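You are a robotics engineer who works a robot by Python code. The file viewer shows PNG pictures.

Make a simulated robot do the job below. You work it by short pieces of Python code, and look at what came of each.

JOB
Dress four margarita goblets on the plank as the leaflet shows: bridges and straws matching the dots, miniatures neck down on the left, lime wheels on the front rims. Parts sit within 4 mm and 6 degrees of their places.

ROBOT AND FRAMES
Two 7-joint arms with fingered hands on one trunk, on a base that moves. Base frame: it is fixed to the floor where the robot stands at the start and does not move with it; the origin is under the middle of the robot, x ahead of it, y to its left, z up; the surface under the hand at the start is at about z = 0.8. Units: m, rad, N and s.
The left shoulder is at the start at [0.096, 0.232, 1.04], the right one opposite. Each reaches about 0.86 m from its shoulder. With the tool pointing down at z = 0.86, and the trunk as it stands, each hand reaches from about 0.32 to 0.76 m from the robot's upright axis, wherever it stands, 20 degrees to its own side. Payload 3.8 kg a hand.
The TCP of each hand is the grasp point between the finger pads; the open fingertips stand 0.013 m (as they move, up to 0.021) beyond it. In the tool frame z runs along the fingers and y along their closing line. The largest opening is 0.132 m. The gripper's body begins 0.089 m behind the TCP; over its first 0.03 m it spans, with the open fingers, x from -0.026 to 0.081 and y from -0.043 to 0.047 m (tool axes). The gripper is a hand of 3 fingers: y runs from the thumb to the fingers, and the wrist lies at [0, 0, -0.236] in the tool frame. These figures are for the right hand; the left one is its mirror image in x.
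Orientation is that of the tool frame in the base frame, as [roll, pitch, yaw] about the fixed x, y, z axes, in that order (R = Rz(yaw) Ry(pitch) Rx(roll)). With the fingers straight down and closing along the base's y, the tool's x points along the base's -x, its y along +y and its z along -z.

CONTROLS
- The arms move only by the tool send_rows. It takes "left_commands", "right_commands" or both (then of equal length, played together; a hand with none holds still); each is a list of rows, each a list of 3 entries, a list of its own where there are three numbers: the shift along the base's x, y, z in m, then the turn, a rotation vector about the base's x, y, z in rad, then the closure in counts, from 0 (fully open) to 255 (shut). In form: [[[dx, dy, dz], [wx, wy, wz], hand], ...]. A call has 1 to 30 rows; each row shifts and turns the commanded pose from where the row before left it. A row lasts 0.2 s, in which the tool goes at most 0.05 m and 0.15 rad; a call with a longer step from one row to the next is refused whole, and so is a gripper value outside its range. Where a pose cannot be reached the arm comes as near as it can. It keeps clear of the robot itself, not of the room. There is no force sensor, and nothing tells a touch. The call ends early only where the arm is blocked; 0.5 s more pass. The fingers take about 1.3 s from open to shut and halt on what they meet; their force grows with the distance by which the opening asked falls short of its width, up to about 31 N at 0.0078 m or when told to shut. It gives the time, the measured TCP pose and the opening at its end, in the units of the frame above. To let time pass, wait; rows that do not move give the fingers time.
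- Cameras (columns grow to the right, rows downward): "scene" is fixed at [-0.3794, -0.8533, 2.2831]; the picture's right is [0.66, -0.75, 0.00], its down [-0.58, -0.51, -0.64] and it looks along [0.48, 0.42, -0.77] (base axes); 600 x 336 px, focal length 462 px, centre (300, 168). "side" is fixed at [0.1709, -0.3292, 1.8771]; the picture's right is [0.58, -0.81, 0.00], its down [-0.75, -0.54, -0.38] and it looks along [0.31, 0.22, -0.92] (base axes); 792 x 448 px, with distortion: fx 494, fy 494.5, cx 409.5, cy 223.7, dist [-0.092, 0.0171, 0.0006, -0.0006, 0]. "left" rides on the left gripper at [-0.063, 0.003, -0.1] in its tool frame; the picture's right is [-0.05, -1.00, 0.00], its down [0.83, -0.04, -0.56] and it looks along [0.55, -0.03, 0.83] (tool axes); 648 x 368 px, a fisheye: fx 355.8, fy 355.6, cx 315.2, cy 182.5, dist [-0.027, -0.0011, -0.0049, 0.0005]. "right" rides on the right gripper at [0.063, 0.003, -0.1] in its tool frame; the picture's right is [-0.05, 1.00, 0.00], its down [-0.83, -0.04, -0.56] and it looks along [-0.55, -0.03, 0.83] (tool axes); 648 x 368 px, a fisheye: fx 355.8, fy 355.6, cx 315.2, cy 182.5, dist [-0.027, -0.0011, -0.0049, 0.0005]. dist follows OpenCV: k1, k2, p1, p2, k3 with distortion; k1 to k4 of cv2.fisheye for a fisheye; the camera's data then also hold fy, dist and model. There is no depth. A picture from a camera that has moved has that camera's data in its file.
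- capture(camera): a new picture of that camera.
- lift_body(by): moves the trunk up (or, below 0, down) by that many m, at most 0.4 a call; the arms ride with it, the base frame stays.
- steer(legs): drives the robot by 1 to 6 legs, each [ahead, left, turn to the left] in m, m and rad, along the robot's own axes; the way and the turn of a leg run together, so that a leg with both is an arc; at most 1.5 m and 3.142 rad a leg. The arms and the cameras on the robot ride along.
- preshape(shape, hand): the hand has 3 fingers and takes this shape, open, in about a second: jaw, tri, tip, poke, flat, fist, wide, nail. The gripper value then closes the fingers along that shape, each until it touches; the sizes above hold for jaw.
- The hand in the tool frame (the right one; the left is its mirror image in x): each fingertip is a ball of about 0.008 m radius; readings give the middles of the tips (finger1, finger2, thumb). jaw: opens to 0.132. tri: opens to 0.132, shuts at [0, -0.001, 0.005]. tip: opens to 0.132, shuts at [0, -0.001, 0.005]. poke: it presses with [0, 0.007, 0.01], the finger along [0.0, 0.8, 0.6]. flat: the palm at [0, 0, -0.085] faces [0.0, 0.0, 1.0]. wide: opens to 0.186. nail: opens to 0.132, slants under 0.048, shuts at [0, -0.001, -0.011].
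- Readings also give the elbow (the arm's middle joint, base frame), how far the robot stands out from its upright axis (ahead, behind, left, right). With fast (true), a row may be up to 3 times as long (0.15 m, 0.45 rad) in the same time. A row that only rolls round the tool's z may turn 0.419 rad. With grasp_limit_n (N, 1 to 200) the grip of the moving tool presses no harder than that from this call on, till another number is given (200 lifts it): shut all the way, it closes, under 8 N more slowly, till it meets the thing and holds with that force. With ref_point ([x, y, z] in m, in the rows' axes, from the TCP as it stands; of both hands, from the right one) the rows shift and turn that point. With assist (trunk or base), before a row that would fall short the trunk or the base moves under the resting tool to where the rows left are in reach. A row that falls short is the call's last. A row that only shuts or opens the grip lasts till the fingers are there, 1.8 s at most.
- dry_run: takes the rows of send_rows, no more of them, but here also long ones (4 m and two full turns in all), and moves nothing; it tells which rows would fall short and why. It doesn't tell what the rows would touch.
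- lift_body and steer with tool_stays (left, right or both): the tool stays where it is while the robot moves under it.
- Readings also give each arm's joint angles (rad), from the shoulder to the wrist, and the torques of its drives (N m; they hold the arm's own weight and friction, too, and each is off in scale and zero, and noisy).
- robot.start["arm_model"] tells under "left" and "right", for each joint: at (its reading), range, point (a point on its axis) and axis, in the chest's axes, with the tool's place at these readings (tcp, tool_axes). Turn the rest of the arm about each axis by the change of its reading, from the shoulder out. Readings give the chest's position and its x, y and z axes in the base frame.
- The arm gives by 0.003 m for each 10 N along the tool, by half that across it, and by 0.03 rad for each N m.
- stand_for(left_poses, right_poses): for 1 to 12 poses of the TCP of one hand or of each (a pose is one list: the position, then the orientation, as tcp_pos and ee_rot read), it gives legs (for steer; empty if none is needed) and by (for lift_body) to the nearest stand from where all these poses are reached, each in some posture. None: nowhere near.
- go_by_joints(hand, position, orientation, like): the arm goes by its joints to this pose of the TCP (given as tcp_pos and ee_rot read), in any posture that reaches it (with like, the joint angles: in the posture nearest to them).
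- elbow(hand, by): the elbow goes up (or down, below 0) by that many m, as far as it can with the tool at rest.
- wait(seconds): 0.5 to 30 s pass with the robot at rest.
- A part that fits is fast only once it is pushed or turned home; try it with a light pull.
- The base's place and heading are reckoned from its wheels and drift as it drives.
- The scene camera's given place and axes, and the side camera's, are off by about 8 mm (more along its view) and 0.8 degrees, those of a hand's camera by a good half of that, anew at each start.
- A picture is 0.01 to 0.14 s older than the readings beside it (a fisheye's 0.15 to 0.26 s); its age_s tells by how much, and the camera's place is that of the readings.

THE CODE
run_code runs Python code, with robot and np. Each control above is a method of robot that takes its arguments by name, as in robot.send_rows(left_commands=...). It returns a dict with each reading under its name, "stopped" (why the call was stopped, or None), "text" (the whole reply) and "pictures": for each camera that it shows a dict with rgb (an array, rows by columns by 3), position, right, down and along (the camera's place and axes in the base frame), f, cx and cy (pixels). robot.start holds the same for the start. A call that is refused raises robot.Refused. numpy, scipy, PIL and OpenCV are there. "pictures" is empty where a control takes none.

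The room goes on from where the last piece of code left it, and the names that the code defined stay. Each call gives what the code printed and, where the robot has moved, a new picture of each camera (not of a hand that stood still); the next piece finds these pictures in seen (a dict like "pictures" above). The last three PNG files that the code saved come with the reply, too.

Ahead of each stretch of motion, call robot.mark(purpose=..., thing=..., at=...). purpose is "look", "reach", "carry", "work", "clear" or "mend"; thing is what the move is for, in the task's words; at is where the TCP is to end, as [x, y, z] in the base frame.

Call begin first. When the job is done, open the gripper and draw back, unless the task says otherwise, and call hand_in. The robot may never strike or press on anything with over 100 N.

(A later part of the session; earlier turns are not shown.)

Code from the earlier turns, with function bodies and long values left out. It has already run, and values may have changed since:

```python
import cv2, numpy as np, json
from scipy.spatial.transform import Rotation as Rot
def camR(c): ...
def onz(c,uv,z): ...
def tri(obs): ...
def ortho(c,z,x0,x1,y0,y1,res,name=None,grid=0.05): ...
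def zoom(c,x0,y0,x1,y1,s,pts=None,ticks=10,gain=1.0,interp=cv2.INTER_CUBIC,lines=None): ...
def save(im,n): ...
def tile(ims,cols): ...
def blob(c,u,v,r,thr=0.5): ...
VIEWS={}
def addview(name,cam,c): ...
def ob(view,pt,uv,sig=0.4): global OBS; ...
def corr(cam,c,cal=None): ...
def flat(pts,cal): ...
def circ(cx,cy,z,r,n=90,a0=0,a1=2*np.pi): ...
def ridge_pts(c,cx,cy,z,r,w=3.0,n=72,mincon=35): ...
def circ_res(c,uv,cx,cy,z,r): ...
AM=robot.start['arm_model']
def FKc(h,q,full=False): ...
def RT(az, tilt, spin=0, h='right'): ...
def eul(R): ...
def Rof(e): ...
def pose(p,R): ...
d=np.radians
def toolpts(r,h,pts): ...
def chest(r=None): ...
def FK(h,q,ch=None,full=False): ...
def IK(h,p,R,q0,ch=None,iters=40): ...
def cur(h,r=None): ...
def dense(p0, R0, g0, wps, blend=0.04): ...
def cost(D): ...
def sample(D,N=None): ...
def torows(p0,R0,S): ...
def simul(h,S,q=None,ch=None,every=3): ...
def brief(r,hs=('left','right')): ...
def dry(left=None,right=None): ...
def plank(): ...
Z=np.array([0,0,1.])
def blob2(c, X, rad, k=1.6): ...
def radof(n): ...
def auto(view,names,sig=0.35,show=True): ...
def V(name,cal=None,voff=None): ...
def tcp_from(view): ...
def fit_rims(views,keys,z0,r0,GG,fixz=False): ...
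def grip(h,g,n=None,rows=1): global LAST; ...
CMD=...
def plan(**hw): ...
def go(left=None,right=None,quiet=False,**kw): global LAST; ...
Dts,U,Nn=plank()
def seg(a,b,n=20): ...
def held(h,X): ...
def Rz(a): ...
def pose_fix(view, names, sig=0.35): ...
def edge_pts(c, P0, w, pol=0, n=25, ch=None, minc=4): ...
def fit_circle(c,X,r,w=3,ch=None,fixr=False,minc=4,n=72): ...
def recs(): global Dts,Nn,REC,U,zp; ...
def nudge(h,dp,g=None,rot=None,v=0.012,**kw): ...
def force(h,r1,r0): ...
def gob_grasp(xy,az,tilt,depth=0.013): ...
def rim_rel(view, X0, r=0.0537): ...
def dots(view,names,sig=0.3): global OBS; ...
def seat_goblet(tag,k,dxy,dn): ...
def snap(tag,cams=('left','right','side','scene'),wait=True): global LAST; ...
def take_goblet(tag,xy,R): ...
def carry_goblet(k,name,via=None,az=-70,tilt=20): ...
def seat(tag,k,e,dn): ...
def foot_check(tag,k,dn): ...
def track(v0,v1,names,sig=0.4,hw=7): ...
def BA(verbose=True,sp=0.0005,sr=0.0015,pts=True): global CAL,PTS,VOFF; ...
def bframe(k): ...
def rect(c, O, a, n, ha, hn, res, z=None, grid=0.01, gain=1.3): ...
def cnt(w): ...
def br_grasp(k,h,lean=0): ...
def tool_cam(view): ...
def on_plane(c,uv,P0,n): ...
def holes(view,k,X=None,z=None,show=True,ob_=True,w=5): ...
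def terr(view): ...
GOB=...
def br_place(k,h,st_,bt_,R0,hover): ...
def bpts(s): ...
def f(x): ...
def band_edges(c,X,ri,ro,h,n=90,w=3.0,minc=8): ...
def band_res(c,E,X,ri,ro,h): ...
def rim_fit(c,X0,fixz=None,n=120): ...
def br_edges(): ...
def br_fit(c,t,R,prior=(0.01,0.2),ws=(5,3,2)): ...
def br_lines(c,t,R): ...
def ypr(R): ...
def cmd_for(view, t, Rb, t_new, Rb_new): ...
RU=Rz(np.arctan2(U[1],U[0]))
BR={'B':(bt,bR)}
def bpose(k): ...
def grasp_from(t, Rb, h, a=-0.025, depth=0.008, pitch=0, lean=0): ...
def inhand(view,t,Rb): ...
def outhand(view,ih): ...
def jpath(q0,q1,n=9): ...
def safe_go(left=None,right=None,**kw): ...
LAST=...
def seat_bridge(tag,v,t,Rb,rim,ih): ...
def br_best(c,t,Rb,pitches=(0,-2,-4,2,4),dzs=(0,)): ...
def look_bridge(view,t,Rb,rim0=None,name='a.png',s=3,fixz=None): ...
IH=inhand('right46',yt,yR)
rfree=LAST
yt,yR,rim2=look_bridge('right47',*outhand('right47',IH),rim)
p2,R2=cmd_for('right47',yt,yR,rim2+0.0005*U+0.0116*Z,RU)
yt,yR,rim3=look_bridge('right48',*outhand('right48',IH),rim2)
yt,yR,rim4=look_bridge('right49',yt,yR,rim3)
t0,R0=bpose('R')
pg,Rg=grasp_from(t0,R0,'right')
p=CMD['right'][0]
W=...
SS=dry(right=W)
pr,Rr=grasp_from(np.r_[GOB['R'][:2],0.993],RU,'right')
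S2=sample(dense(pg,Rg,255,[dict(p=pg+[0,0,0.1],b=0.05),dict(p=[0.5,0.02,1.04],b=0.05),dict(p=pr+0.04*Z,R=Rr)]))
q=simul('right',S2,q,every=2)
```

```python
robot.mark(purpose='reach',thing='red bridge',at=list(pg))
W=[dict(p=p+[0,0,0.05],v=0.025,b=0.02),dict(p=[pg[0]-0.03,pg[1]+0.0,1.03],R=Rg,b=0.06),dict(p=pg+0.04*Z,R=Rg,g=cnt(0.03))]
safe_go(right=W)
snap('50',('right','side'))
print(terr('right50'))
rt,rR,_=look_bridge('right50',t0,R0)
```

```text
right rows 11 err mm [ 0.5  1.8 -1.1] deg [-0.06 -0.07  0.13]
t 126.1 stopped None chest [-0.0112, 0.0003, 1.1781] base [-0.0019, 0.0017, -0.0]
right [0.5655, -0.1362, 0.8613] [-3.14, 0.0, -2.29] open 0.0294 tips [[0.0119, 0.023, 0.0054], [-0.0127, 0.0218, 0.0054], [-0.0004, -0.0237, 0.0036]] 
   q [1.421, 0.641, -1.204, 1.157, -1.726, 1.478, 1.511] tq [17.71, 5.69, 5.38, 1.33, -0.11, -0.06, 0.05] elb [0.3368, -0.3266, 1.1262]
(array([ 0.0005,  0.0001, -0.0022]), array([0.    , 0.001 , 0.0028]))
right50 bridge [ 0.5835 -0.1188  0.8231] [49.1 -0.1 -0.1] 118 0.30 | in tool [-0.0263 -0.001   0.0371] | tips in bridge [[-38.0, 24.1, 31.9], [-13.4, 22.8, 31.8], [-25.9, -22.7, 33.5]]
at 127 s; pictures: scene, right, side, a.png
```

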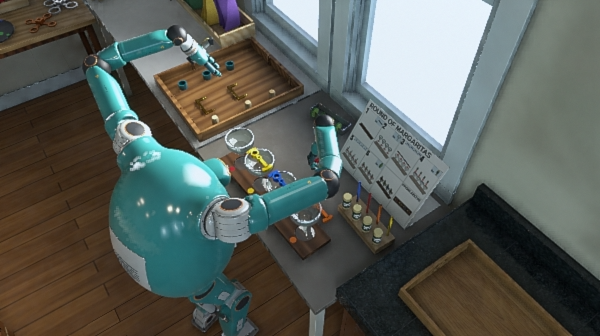

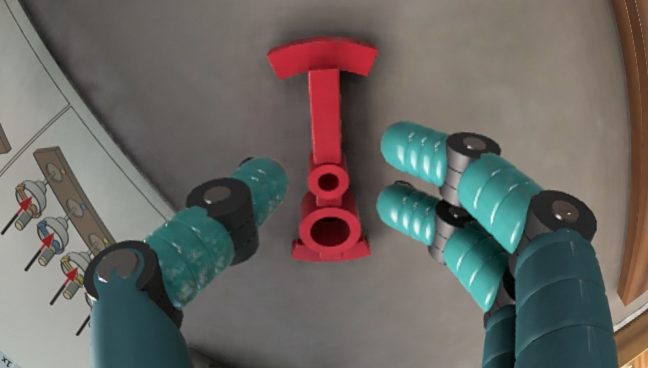

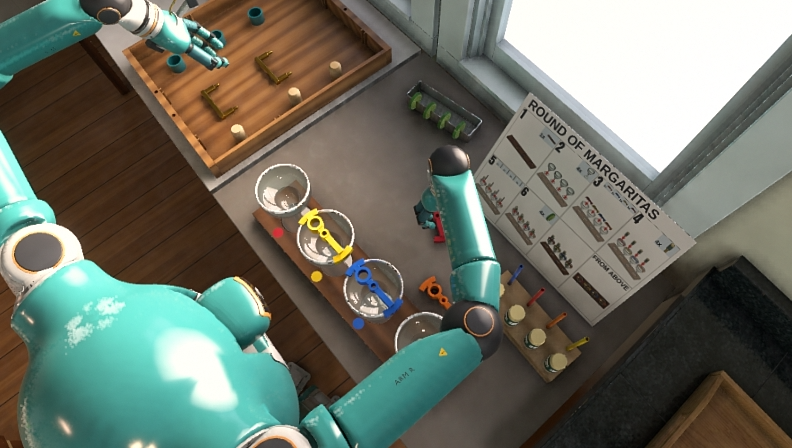

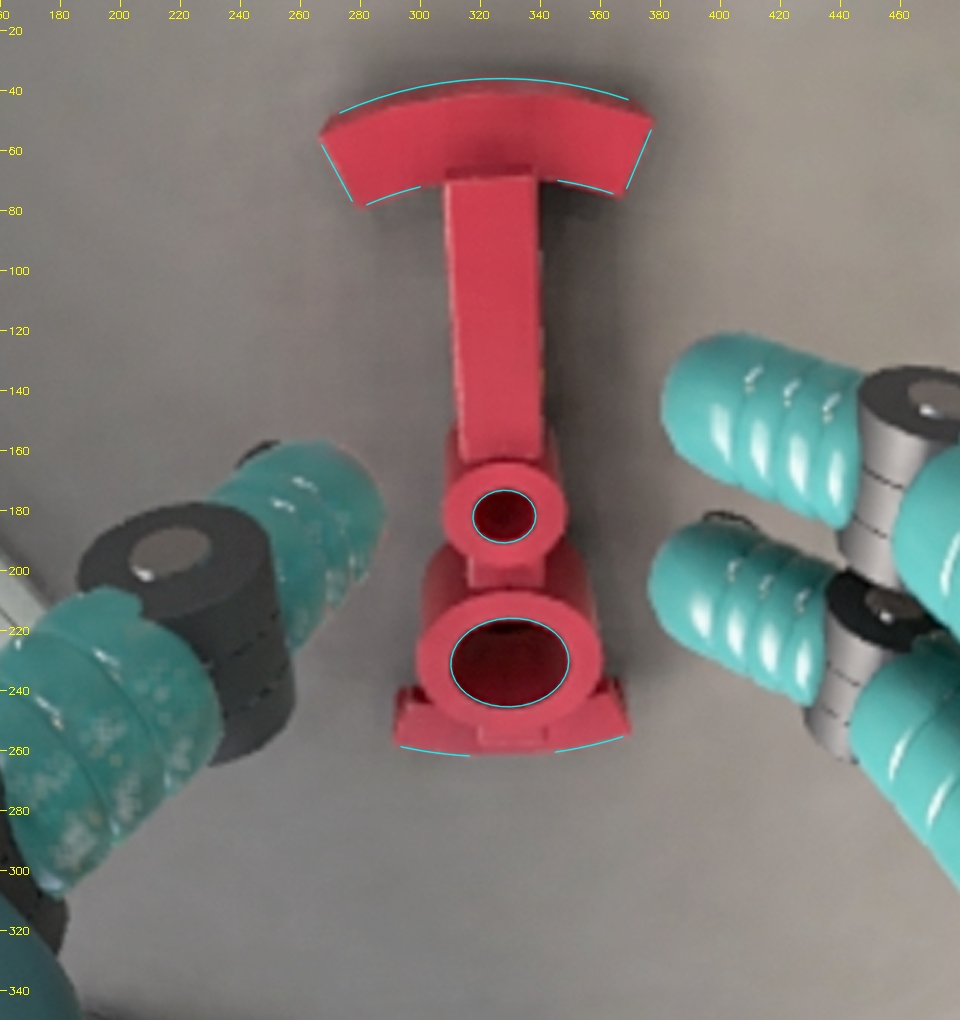

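```python
def to_inhand(view,t,Rb,pin,Rin=None):
    # commanded pose so that the part at (t,Rb) gets the tool coordinates pin
    h=VIEWS[view][0]; p,R=tcp_from(view); Rn=R if Rin is None else Rb@Rin.T
    return CMD[h][0]+(t-Rn@np.array(pin)-p), Rn@R.T@CMD[h][1]
RIN=Rg.T@R0
pn,Rn=to_inhand('right50',rt,Rz(d(ypr(rR)[0])),[-0.0262,0.0010,-0.0026],RIN)
print(pn,CMD['right'][0])
safe_go(right=[dict(p=pn+0.012*Z,R=Rn,v=0.02,b=0.004),dict(p=pn,v=0.01)],quiet=True)
snap('51',('right',)); print(terr('right51'))
rt,rR,_=look_bridge('right51',rt,rR)
```

```text
[ 0.5666 -0.1393  0.8227] [ 0.565  -0.138   0.8624]
right rows 4 err mm [ 0.7  0.7 -1.2] deg [-0.06 -0.01 -0.26]
(array([ 0.0009,  0.0015, -0.0012]), array([-0.0013,  0.002 , -0.0017]))
right51 bridge [ 0.5824 -0.1168  0.825 ] [49.  -0.2 -0.4] 119 0.24 | in tool [-0.0257  0.0026 -0.0035] | tips in bridge [[-37.6, 20.6, -8.6], [-13.0, 19.3, -8.7], [-25.4, -26.2, -7.1]]
at 128 s; pictures: scene, right, side, a.png
```

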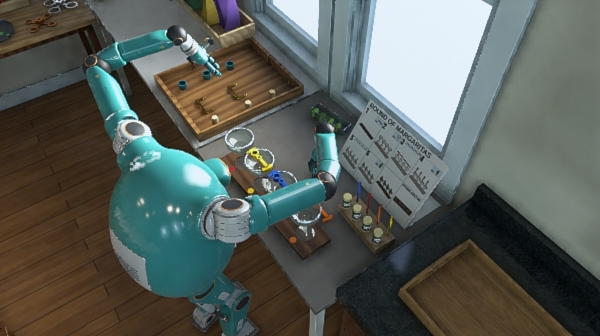

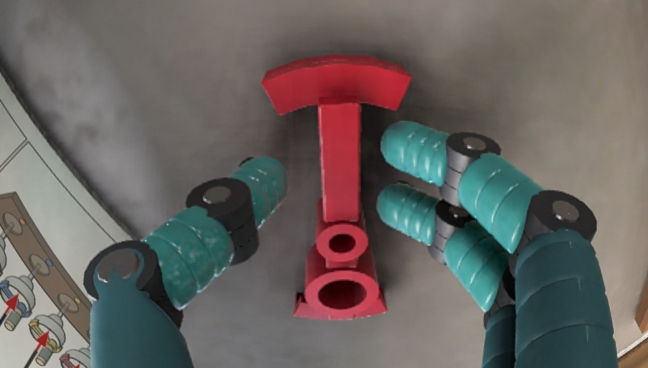

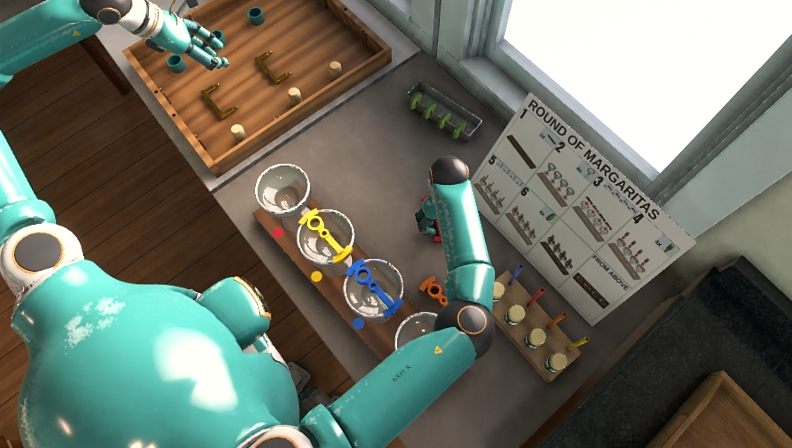

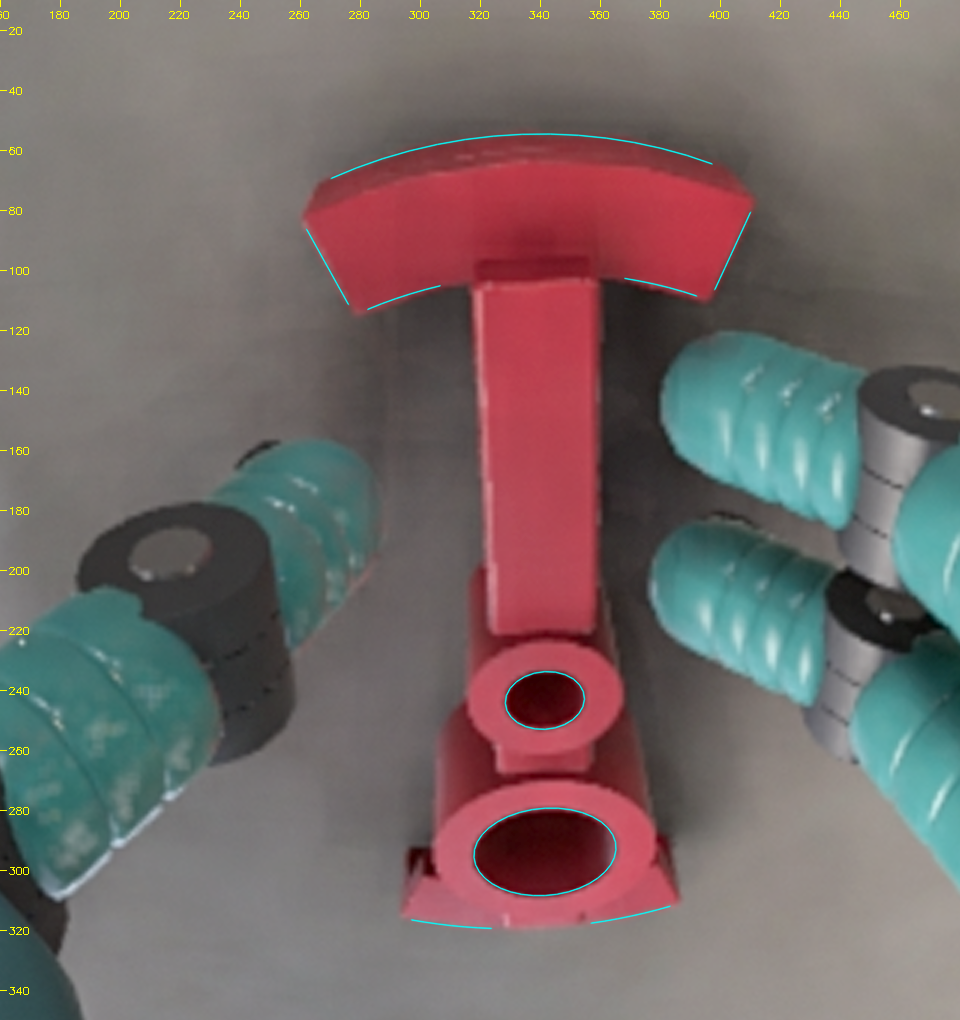

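```python
grip('right',255,6)
snap('52',('right',))
rt,rR,_=look_bridge('right52',rt,rR)
IH=inhand('right52',rt,rR); print(IH[0])
```

```text
t 129.5 stopped None chest [-0.0111, 0.0002, 1.178] base [-0.0019, 0.0017, -0.0]
right [0.5672, -0.1387, 0.8217] [-3.14, 0.0, -2.292] open 0.0078 tips [[0.0118, 0.0118, 0.0045], [-0.012, 0.0132, 0.0054], [-0.0007, -0.013, 0.0042]] 
   q [1.375, 0.597, -1.229, 1.084, -1.756, 1.412, 1.475] tq [17.73, 5.32, 5.18, 1.16, -0.05, 0.0, 0.01] elb [0.3357, -0.3184, 1.1103]
right52 bridge [ 0.5827 -0.1171  0.8252] [50.7 -0.2 -1.1] 119 0.26 | in tool [-0.0257  0.0023 -0.0037] | tips in bridge [[-37.2, 10.8, -7.7], [-13.6, 12.4, -7.9], [-26.7, -13.6, -7.8]]
[-0.0257  0.0023 -0.0037]
at 130 s; pictures: scene, right, side, a.png
```

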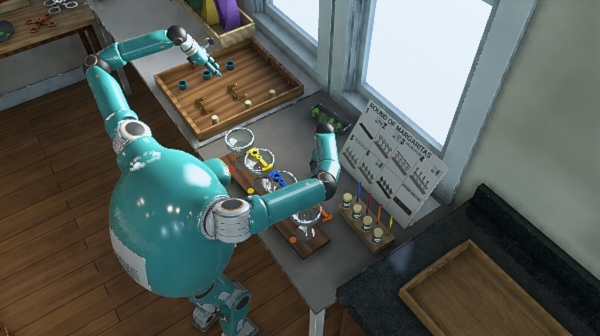

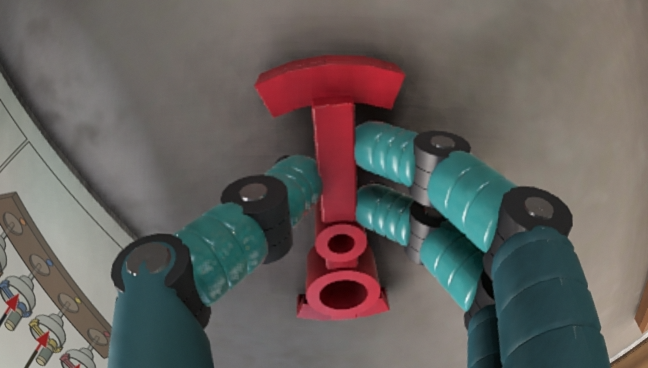

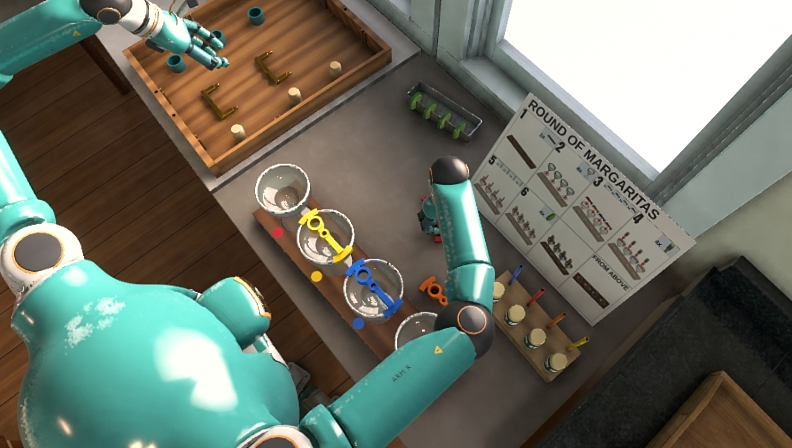

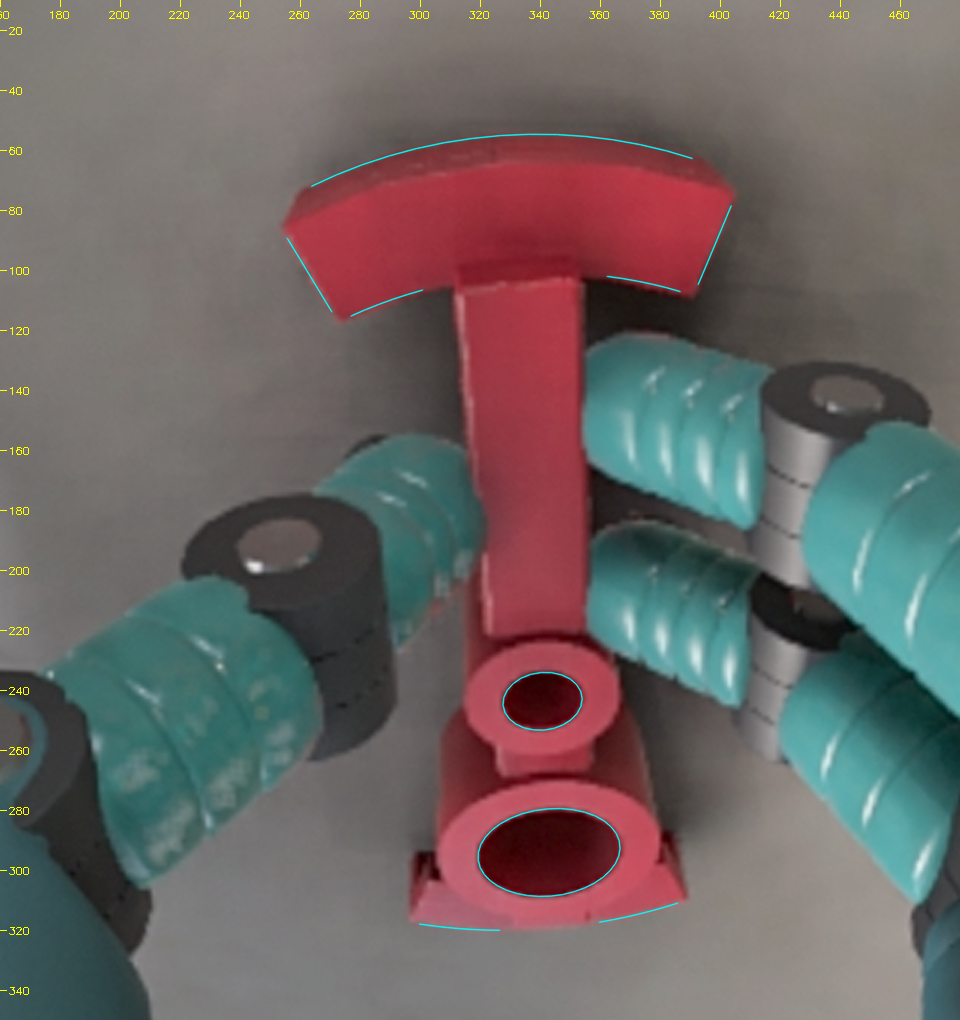

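```python
def tcp_for(ih,t,Rb): R=Rb@ih[1].T; return t-R@ih[0],R
rim=np.r_[GOB['R'][:2],0.9808]
Rpre=RU@Rot.from_rotvec([0,d(-1.2),0]).as_matrix()
pf,Rf=tcp_for(IH,rim+0.033*Z,Rpre)
robot.mark(purpose='carry',thing='red bridge',at=list(pf-0.02*Z))
p=CMD['right'][0]
W=[dict(p=p+[0,0,0.03],v=0.012,b=0.01),dict(p=p+[0,0.01,0.12],v=0.035,b=0.05),dict(p=[0.50,0.05,1.04],R=Rf,v=0.04,b=0.05),dict(p=pf+0.022*Z,v=0.035,b=0.02),dict(p=pf,v=0.012)]
safe_go(right=W)
snap('53',('right',)); print(terr('right53'))
rt,rR,rim=look_bridge('right53',*outhand('right53',IH),rim)
```

```text
right rows 16 err mm [ 1.6  1.2 -0.4] deg [ 0.18 -0.11  0.06]
t 133.6 stopped None chest [-0.0112, 0.0002, 1.1781] base [-0.0019, 0.0017, -0.0]
right [0.388, 0.1135, 1.0093] [3.123, 0.018, -1.803] open 0.0078 tips [[0.0118, 0.0118, 0.0045], [-0.012, 0.013, 0.005], [0.0005, -0.0123, 0.004]] 
   q [1.761, 0.288, -1.141, 1.466, -1.546, 1.688, 1.77] tq [16.29, 4.31, 6.3, 0.08, 0.06, 0.01, -0.04] elb [0.3523, -0.1846, 1.205]
(array([0.0016, 0.0016, 0.0013]), array([ 0.0011, -0.0021,  0.0008]))
right53 bridge [0.3919 0.1393 1.0153] [78.3 -1.8 -0.1] 118 0.24 | in tool [-0.0258  0.0021 -0.0039] | tips in bridge [[-36.5, 11.8, -7.9], [-13.6, 11.5, -8.5], [-26.8, -13.5, -7.8]]
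  rim [0.3903 0.1392 0.982 ] 65 0.45 bridge-rim mm [ 1.7  0.1 33.3] along/across [0.4 1.6] yaw off -0.2
at 134 s; pictures: scene, right, side, a.png
```

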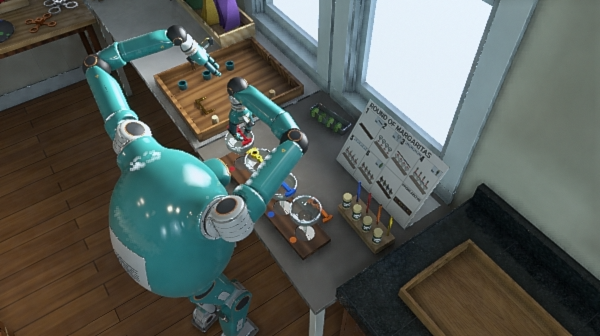

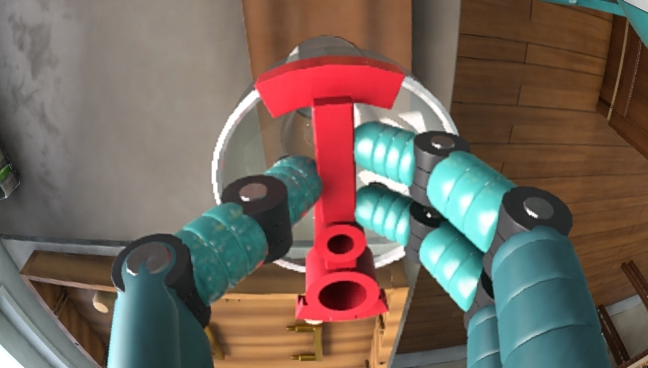

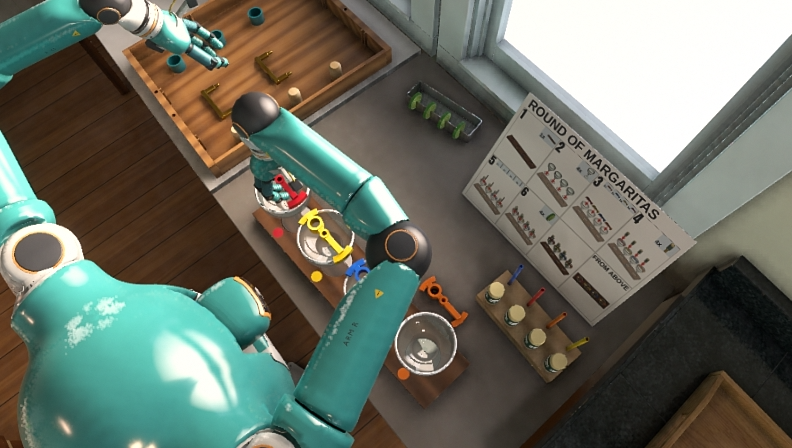

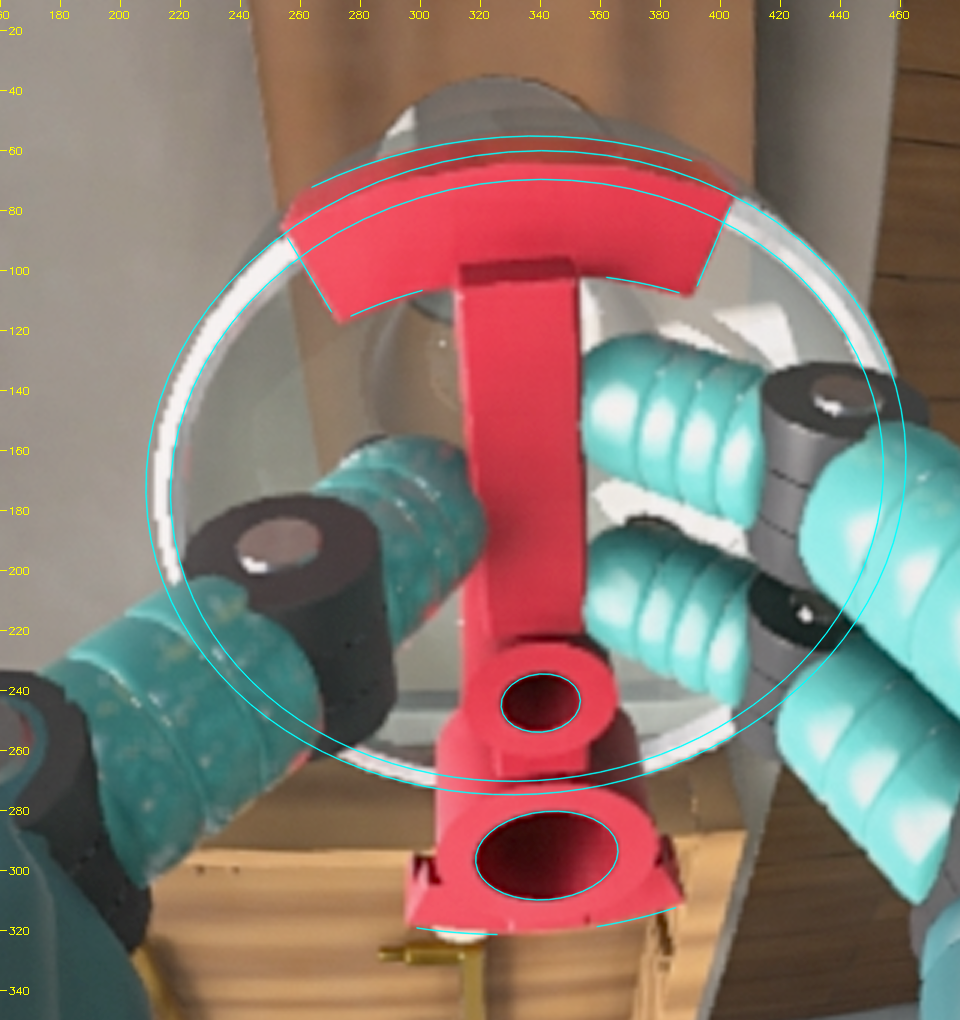

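```python
IH=inhand('right53',rt,rR); rfree=LAST
Rm=RU@Rot.from_rotvec([0,d(-1.8),0]).as_matrix()
p1,R1=cmd_for('right53',rt,rR,rim+0.0005*U+0.0215*Z,Rm)
p2,R2=cmd_for('right53',rt,rR,rim+0.0009*U+0.0168*Z,RU)
go(right=[dict(p=p1,R=R1,v=0.005,w=0.05,b=0.0005),dict(p=p2,R=R2,v=0.003,w=0.05)],quiet=True)
snap('54',('right',)); print('F',force('right',LAST,rfree), terr('right54'))
rt,rR,rim2=look_bridge('right54',*outhand('right54',IH),rim)
```

```text
right rows 5 err mm [-1.9  1.  -0.1] deg [ 0.3   0.06 -0.16]
F [0.1 0.3 0.2] (array([-0.0014,  0.0003,  0.001 ]), array([ 0.0031, -0.0002, -0.0027]))
right54 bridge [0.3878 0.1384 0.9995] [78.2 -2.3  0.4] 119 0.26 | in tool [-0.0255  0.0018 -0.0048] | tips in bridge [[-36.5, 12.1, -7.5], [-13.7, 11.7, -8.9], [-26.8, -13.2, -7.6]]
  rim [0.3886 0.1397 0.9806] 85 0.43 bridge-rim mm [-0.8 -1.2 18.9] along/across [-1.4 -0.5] yaw off -0.3
at 136 s; pictures: scene, right, side, a.png
```

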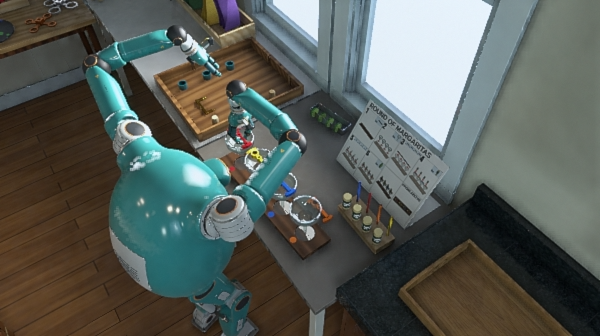

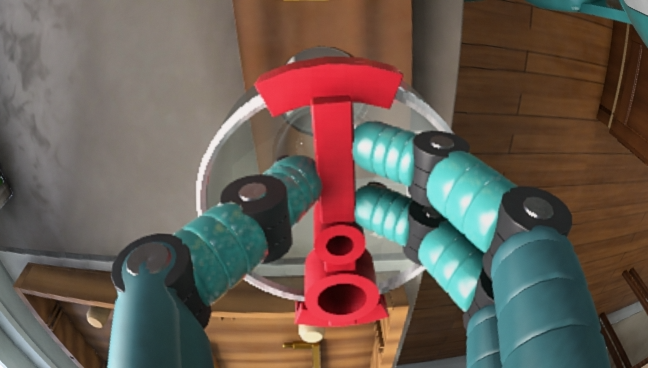

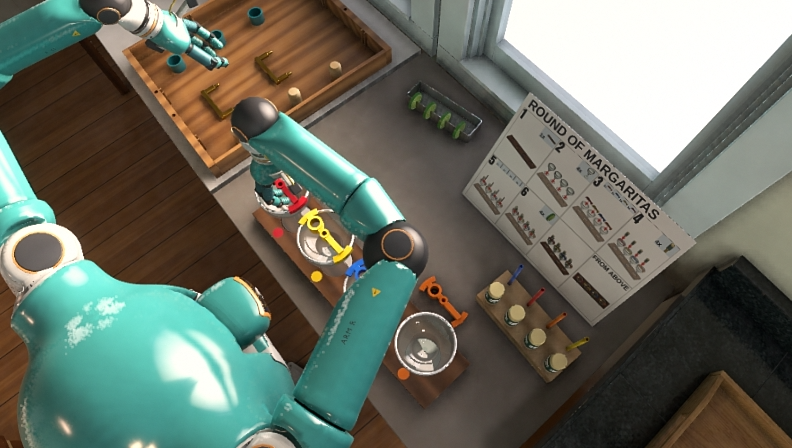

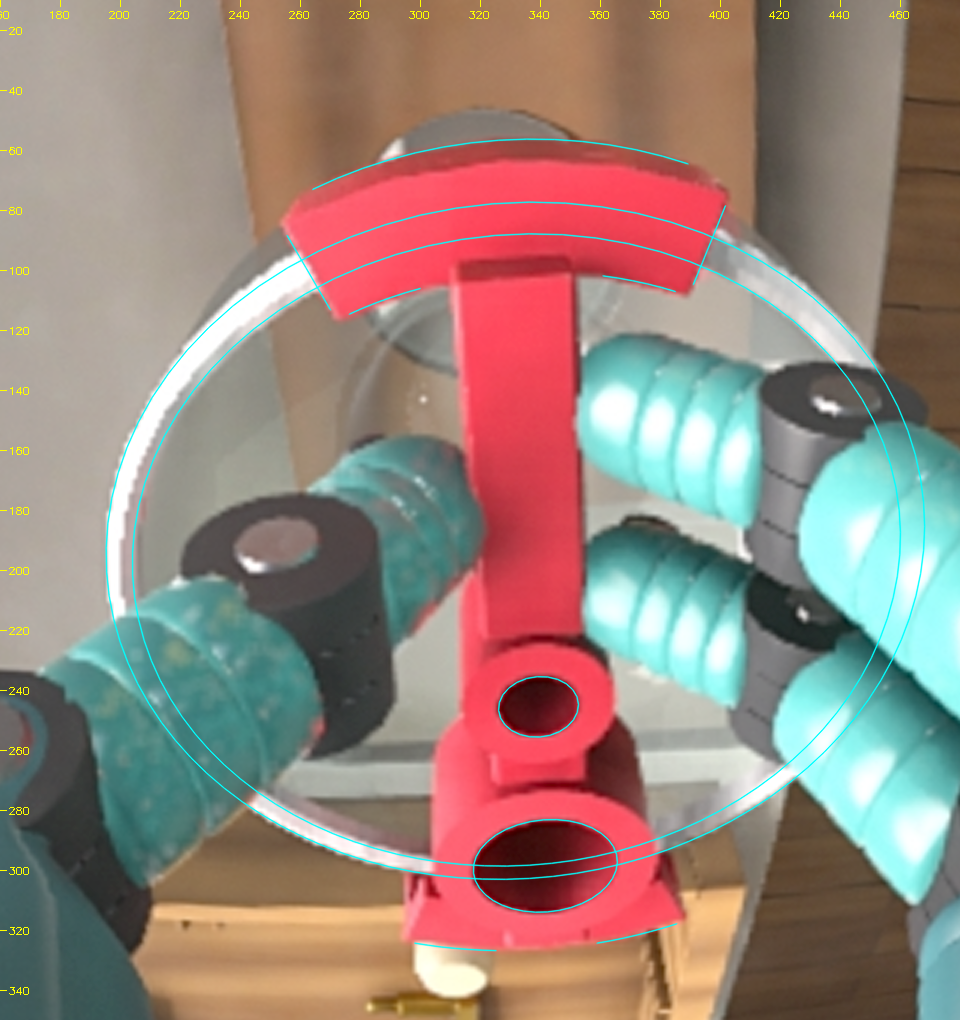

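```python
p=CMD['right'][0]; dxy=0.0023*U+0.0005*Nn
go(right=[dict(p=p+0.0028*Z+0.5*dxy,v=0.003,b=0.0003),dict(p=p+0.0025*Z+dxy,v=0.002,b=0.0003),dict(p=p+dxy-0.0005*Z,v=0.002)],quiet=True)
snap('55',('right',)); print('F',force('right',LAST,rfree), terr('right55'))
rt,rR,rim2=look_bridge('right55',*outhand('right55',IH),rim)
```

```text
right rows 4 err mm [-0.1  1.1  0.9] deg [0.24 0.07 0.02]
F [ 0.1  0.3 -0. ] (array([ 0.0004, -0.0001,  0.0011]), array([ 0.0031, -0.0002, -0.0041]))
right55 bridge [0.3908 0.1405 0.9981] [78.  -0.3  1.1] 119 0.23 | in tool [-0.0258  0.0016 -0.0038] | tips in bridge [[-36.5, 12.0, -8.0], [-13.7, 11.8, -8.6], [-26.8, -13.2, -7.4]]
  rim [0.3899 0.1391 0.9806] 82 0.32 bridge-rim mm [ 0.8  1.3 17.5] along/across [1.5 0.6] yaw off -0.5
at 138 s; pictures: scene, side, a.png
```

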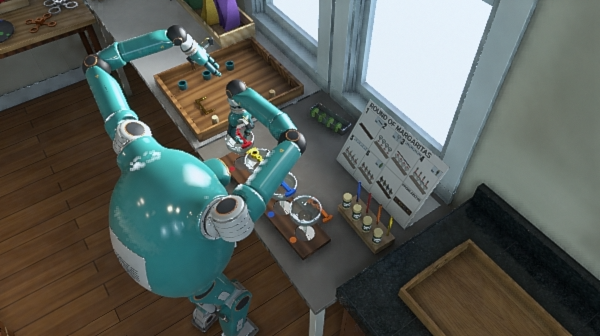

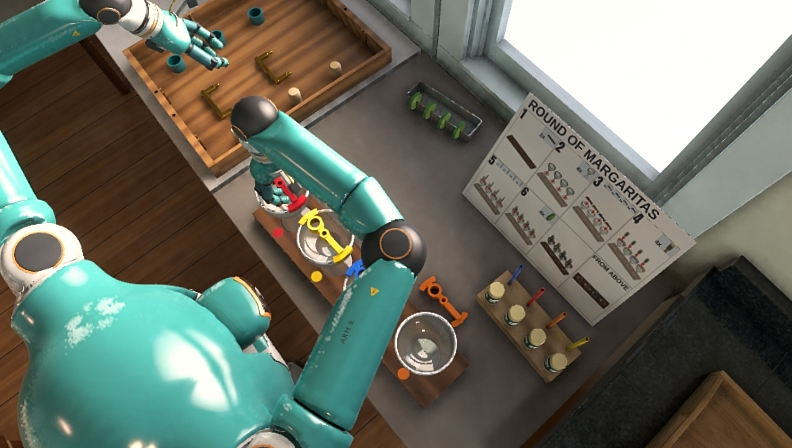

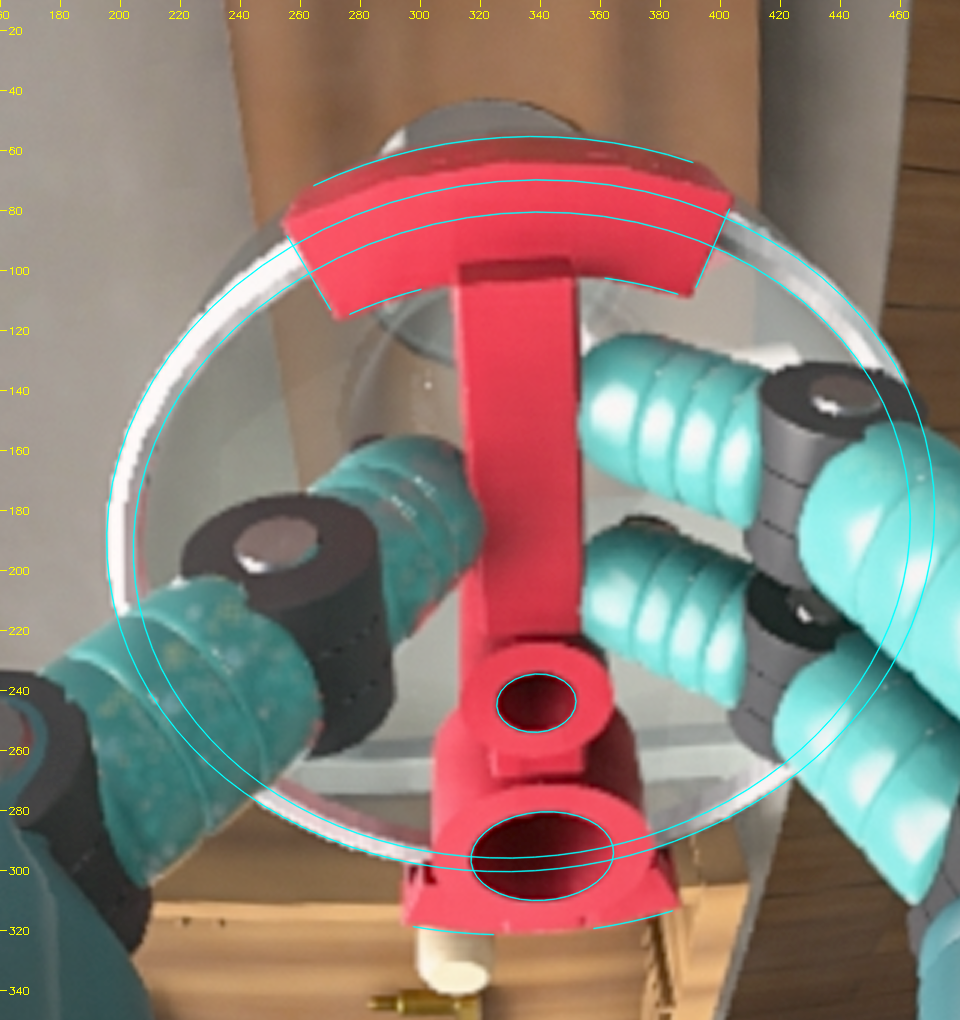

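```python
p2,R2=cmd_for('right55',rt,rR,rim2+0.0010*U+0.0003*Nn+0.0116*Z,RU)
go(right=[dict(p=p2,R=R2,v=0.003,w=0.05)],quiet=True)
snap('56',('right',)); print('F',force('right',LAST,rfree), terr('right56'))
rt,rR,rim3=look_bridge('right56',*outhand('right56',IH),rim2)
if (rt-rim3)[2]<0.0133 and abs(ypr(rR)[1])<1.2:
    robot.mark(purpose='clear',thing='red bridge',at=list(CMD['right'][0]+0.06*Z))
    grip('right',cnt(0.026))
    snap('57',('right',),wait=False)
    rt,rR,rim4=look_bridge('right57',rt,rR,rim3,name='b.png'); BR['R']=(rt,rR,rim4)
```

```text
right rows 3 err mm [-0.7  2.3  2.6] deg [ 0.18 -0.04 -0.25]
F [ 0.1 -0.2  2.9] (array([-0.0003,  0.0011, -0.0004]), array([ 0.004 , -0.0019, -0.002 ]))
right56 bridge [0.3898 0.1412 0.9914] [78.7 -0.3  0.3] 118 0.33 | in tool [-0.0257  0.0016 -0.0045] | tips in bridge [[-36.5, 12.1, -8.5], [-13.6, 11.8, -9.3], [-26.7, -13.2, -7.8]]
  rim [0.3892 0.1405 0.9791] 85 0.39 bridge-rim mm [ 0.6  0.7 12.4] along/across [0.8 0.4] yaw off 0.2
t 140.0 stopped None chest [-0.0112, 0.0002, 1.178] base [-0.0019, 0.0017, -0.0]
right [0.386, 0.1154, 0.9883] [3.139, -0.016, -1.794] open 0.025 tips [[0.0117, 0.0206, 0.0057], [-0.012, 0.0197, 0.0048], [0.0, -0.0222, 0.0042]] 
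   q [1.747, 0.257, -1.183, 1.454, -1.576, 1.677, 1.772] tq [15.81, 4.22, 6.19, 0.3, 0.0, 0.05, 0.0] elb [0.351, -0.1765, 1.1995]
right57 bridge [0.3901 0.1416 0.9935] [78.7 -0.4  0.4] 119 0.26 | in tool [-0.0256  0.0013 -0.0057] | tips in bridge [[-37.1, 20.2, -10.7], [-13.4, 18.6, -10.3], [-26.4, -22.9, -9.1]]
  rim [0.3894 0.141  0.9811] 95 0.36 bridge-rim mm [ 0.7  0.6 12.4] along/across [0.7 0.5] yaw off 0.2
at 140 s; pictures: scene, right, side, a.png, b.png
```

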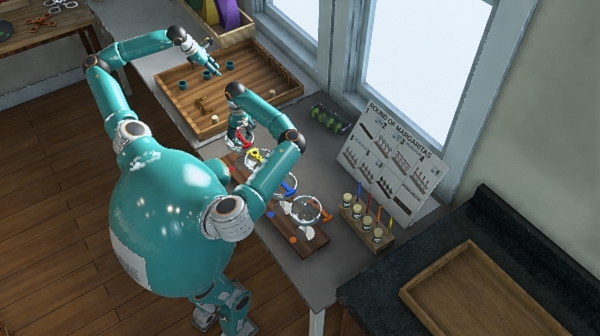

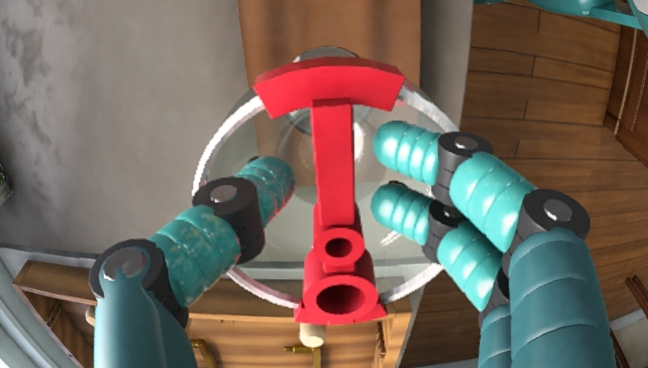

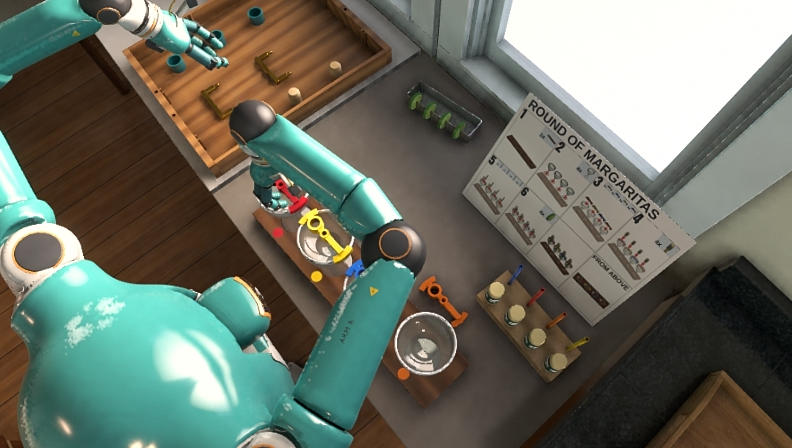

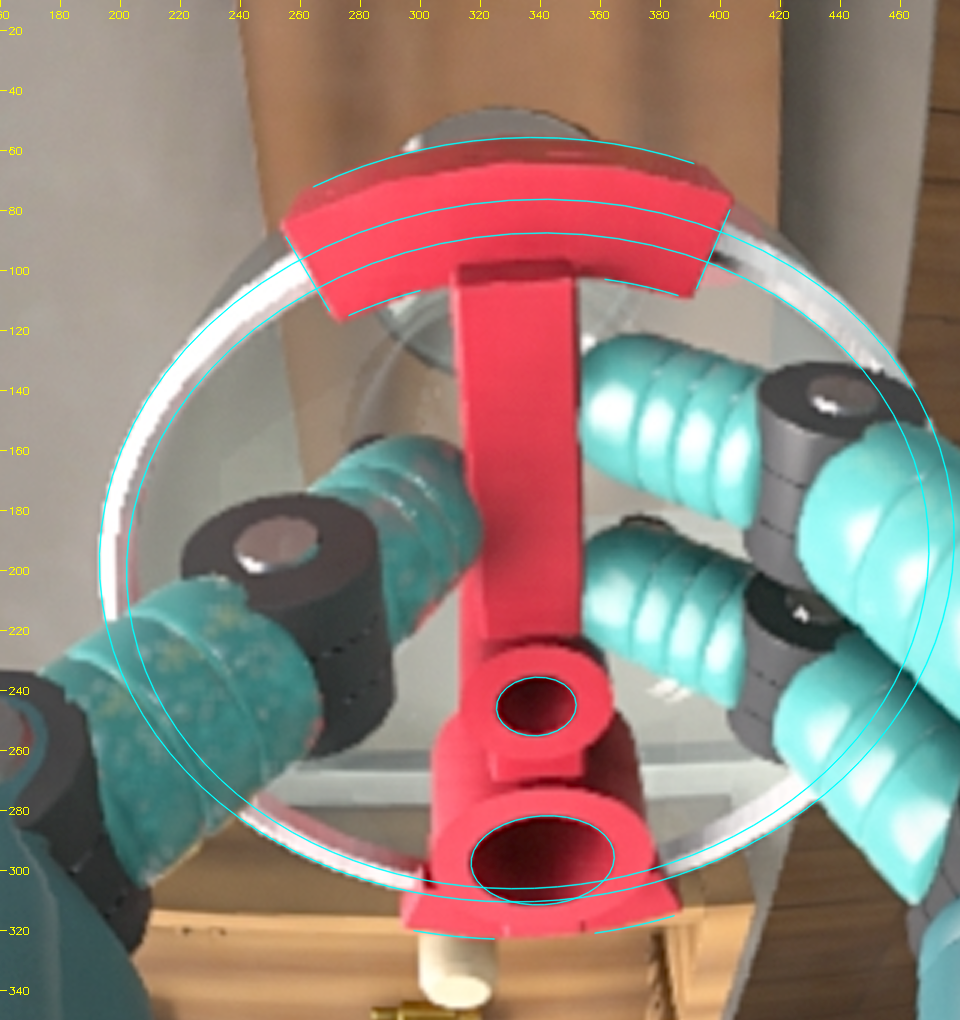

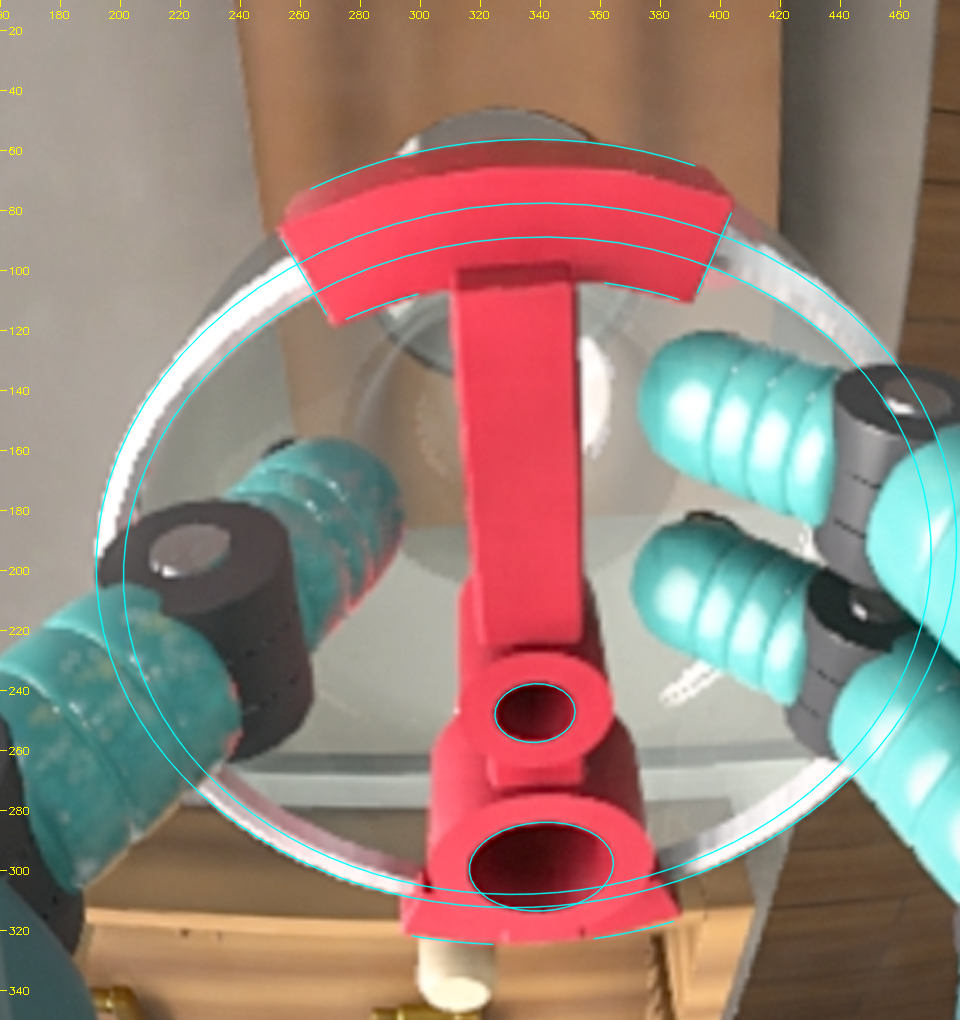

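```python
t0,R0=bpose('O'); print(t0,ypr(R0))
pg,Rg=grasp_from(t0,R0,'right',lean=-4.5); print(pg,eul(Rg),Rg[:,2])
nO=-R0[:,1]; print(nO)
p=CMD['right'][0]
W=[dict(p=p+[0,0,0.05],v=0.025,b=0.02),dict(p=pg+0.035*nO+0.215*Z,R=Rg,b=0.05),dict(p=pg+0.03*nO+0.09*Z,g=cnt(0.027),v=0.04,b=0.02),dict(p=pg+0.007*nO+0.035*Z,v=0.025)]
SS=dry(right=W)
q=simul('right',SS['right']+[(pg,Rg,0)],every=2)
pr,Rr=grasp_from(np.r_[GOB['O'][:2],0.993],RU,'right',lean=-4.5)
S2=sample(dense(pg,Rg,255,[dict(p=pg+[0.02,0,0.2],b=0.05),dict(p=pr+0.04*Z,R=Rr),dict(p=pr)]))
q=simul('right',S2,q,every=2); print(AM['right']['range'])
```

```text
[ 0.4256 -0.2424  0.8254] [75.4  0.   0. ]
[ 0.4194 -0.2666  0.8224] [ 3.0631  0.     -1.8252] [-0.0759  0.0197 -0.9969]
[ 0.9678 -0.2517 -0.    ]
17 rows; every row is in reach
right fingertips at the last pose, as now bent (base frame): [[0.403, -0.274, 0.853], [0.41, -0.251, 0.854], [0.447, -0.273, 0.852]]
right 0 err 0.000 [0.386 0.115 1.001] q [ 1.77  0.26 -1.17  1.45 -1.56  1.7   1.77] elb [ 0.35 -0.18  1.21] wr [0.39 0.12 1.24]
right 2 err 0.000 [0.392 0.081 1.038] q [ 1.79  0.37 -1.11  1.52 -1.5   1.76  1.76] elb [ 0.35 -0.21  1.22] wr [0.39 0.08 1.27]
right 4 err 0.000 [ 0.406 -0.005  1.038] q [ 1.69  0.6  -1.07  1.7  -1.47  1.77  1.69] elb [ 0.35 -0.29  1.21] wr [ 0.41 -0.    1.27]
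right 6 err 0.000 [ 0.421 -0.09   1.038] q [ 1.6   0.83 -1.03  1.8  -1.44  1.79  1.56] elb [ 0.33 -0.36  1.21] wr [ 0.43 -0.09  1.27]
right 8 err 0.000 [ 0.436 -0.176  1.038] q [ 1.52  1.03 -0.98  1.81 -1.42  1.79  1.37] elb [ 0.29 -0.43  1.21] wr [ 0.45 -0.18  1.27]
right 10 err 0.000 [ 0.45  -0.258  1.029] q [ 1.43  1.2  -0.96  1.75 -1.42  1.78  1.14] elb [ 0.26 -0.47  1.21] wr [ 0.47 -0.26  1.26]
right 12 err 0.000 [ 0.45  -0.275  0.955] q [ 1.29  1.21 -1.    1.77 -1.52  1.65  1.09] elb [ 0.25 -0.48  1.18] wr [ 0.47 -0.28  1.19]
right 14 err 0.000 [ 0.44  -0.272  0.892] q [ 1.19  1.18 -1.05  1.79 -1.61  1.54  1.11] elb [ 0.24 -0.48  1.15] wr [ 0.46 -0.28  1.13]
right 16 err 0.000 [ 0.426 -0.268  0.857] q [ 1.12  1.17 -1.08  1.82 -1.67  1.48  1.14] elb [ 0.24 -0.48  1.14] wr [ 0.44 -0.27  1.09]
right 17 err 0.000 [ 0.419 -0.267  0.822] q [ 1.07  1.14 -1.11  1.81 -1.73  1.42  1.14] elb [ 0.23 -0.48  1.12] wr [ 0.44 -0.27  1.06]
right 0 err 0.000 [ 0.422 -0.267  0.846] q [ 1.11  1.16 -1.09  1.83 -1.69  1.46  1.15] elb [ 0.23 -0.48  1.13] wr [ 0.44 -0.27  1.08]
right 2 err 0.000 [ 0.43  -0.267  0.932] q [ 1.24  1.22 -1.02  1.85 -1.55  1.6   1.15] elb [ 0.24 -0.49  1.17] wr [ 0.45 -0.27  1.17]
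right 4 err 0.000 [ 0.422 -0.27   1.014] q [ 1.36  1.28 -0.94  1.87 -1.41  1.74  1.16] elb [ 0.24 -0.49  1.21] wr [ 0.44 -0.27  1.25]
right 6 err 0.000 [ 0.34  -0.289  1.028] q [ 1.28  1.51 -0.86  2.17 -1.28  1.68  1.22] elb [ 0.17 -0.53  1.23] wr [ 0.36 -0.29  1.26]
right 8 err 0.000 [ 0.301 -0.297  0.99 ] q [ 1.16  1.62 -0.87  2.33 -1.33  1.55  1.22] elb [ 0.14 -0.54  1.24] wr [ 0.32 -0.3   1.23]
[[-1.15192, 2.96706], [-0.40143, 2.56563], [-2.56563, 2.56563], [0.03491, 2.51327], [-2.86234, 2.86234], [-2.00713, 2.00713], [-3.00197, 3.00197]]
at 140 s; pictures: scene, side
```

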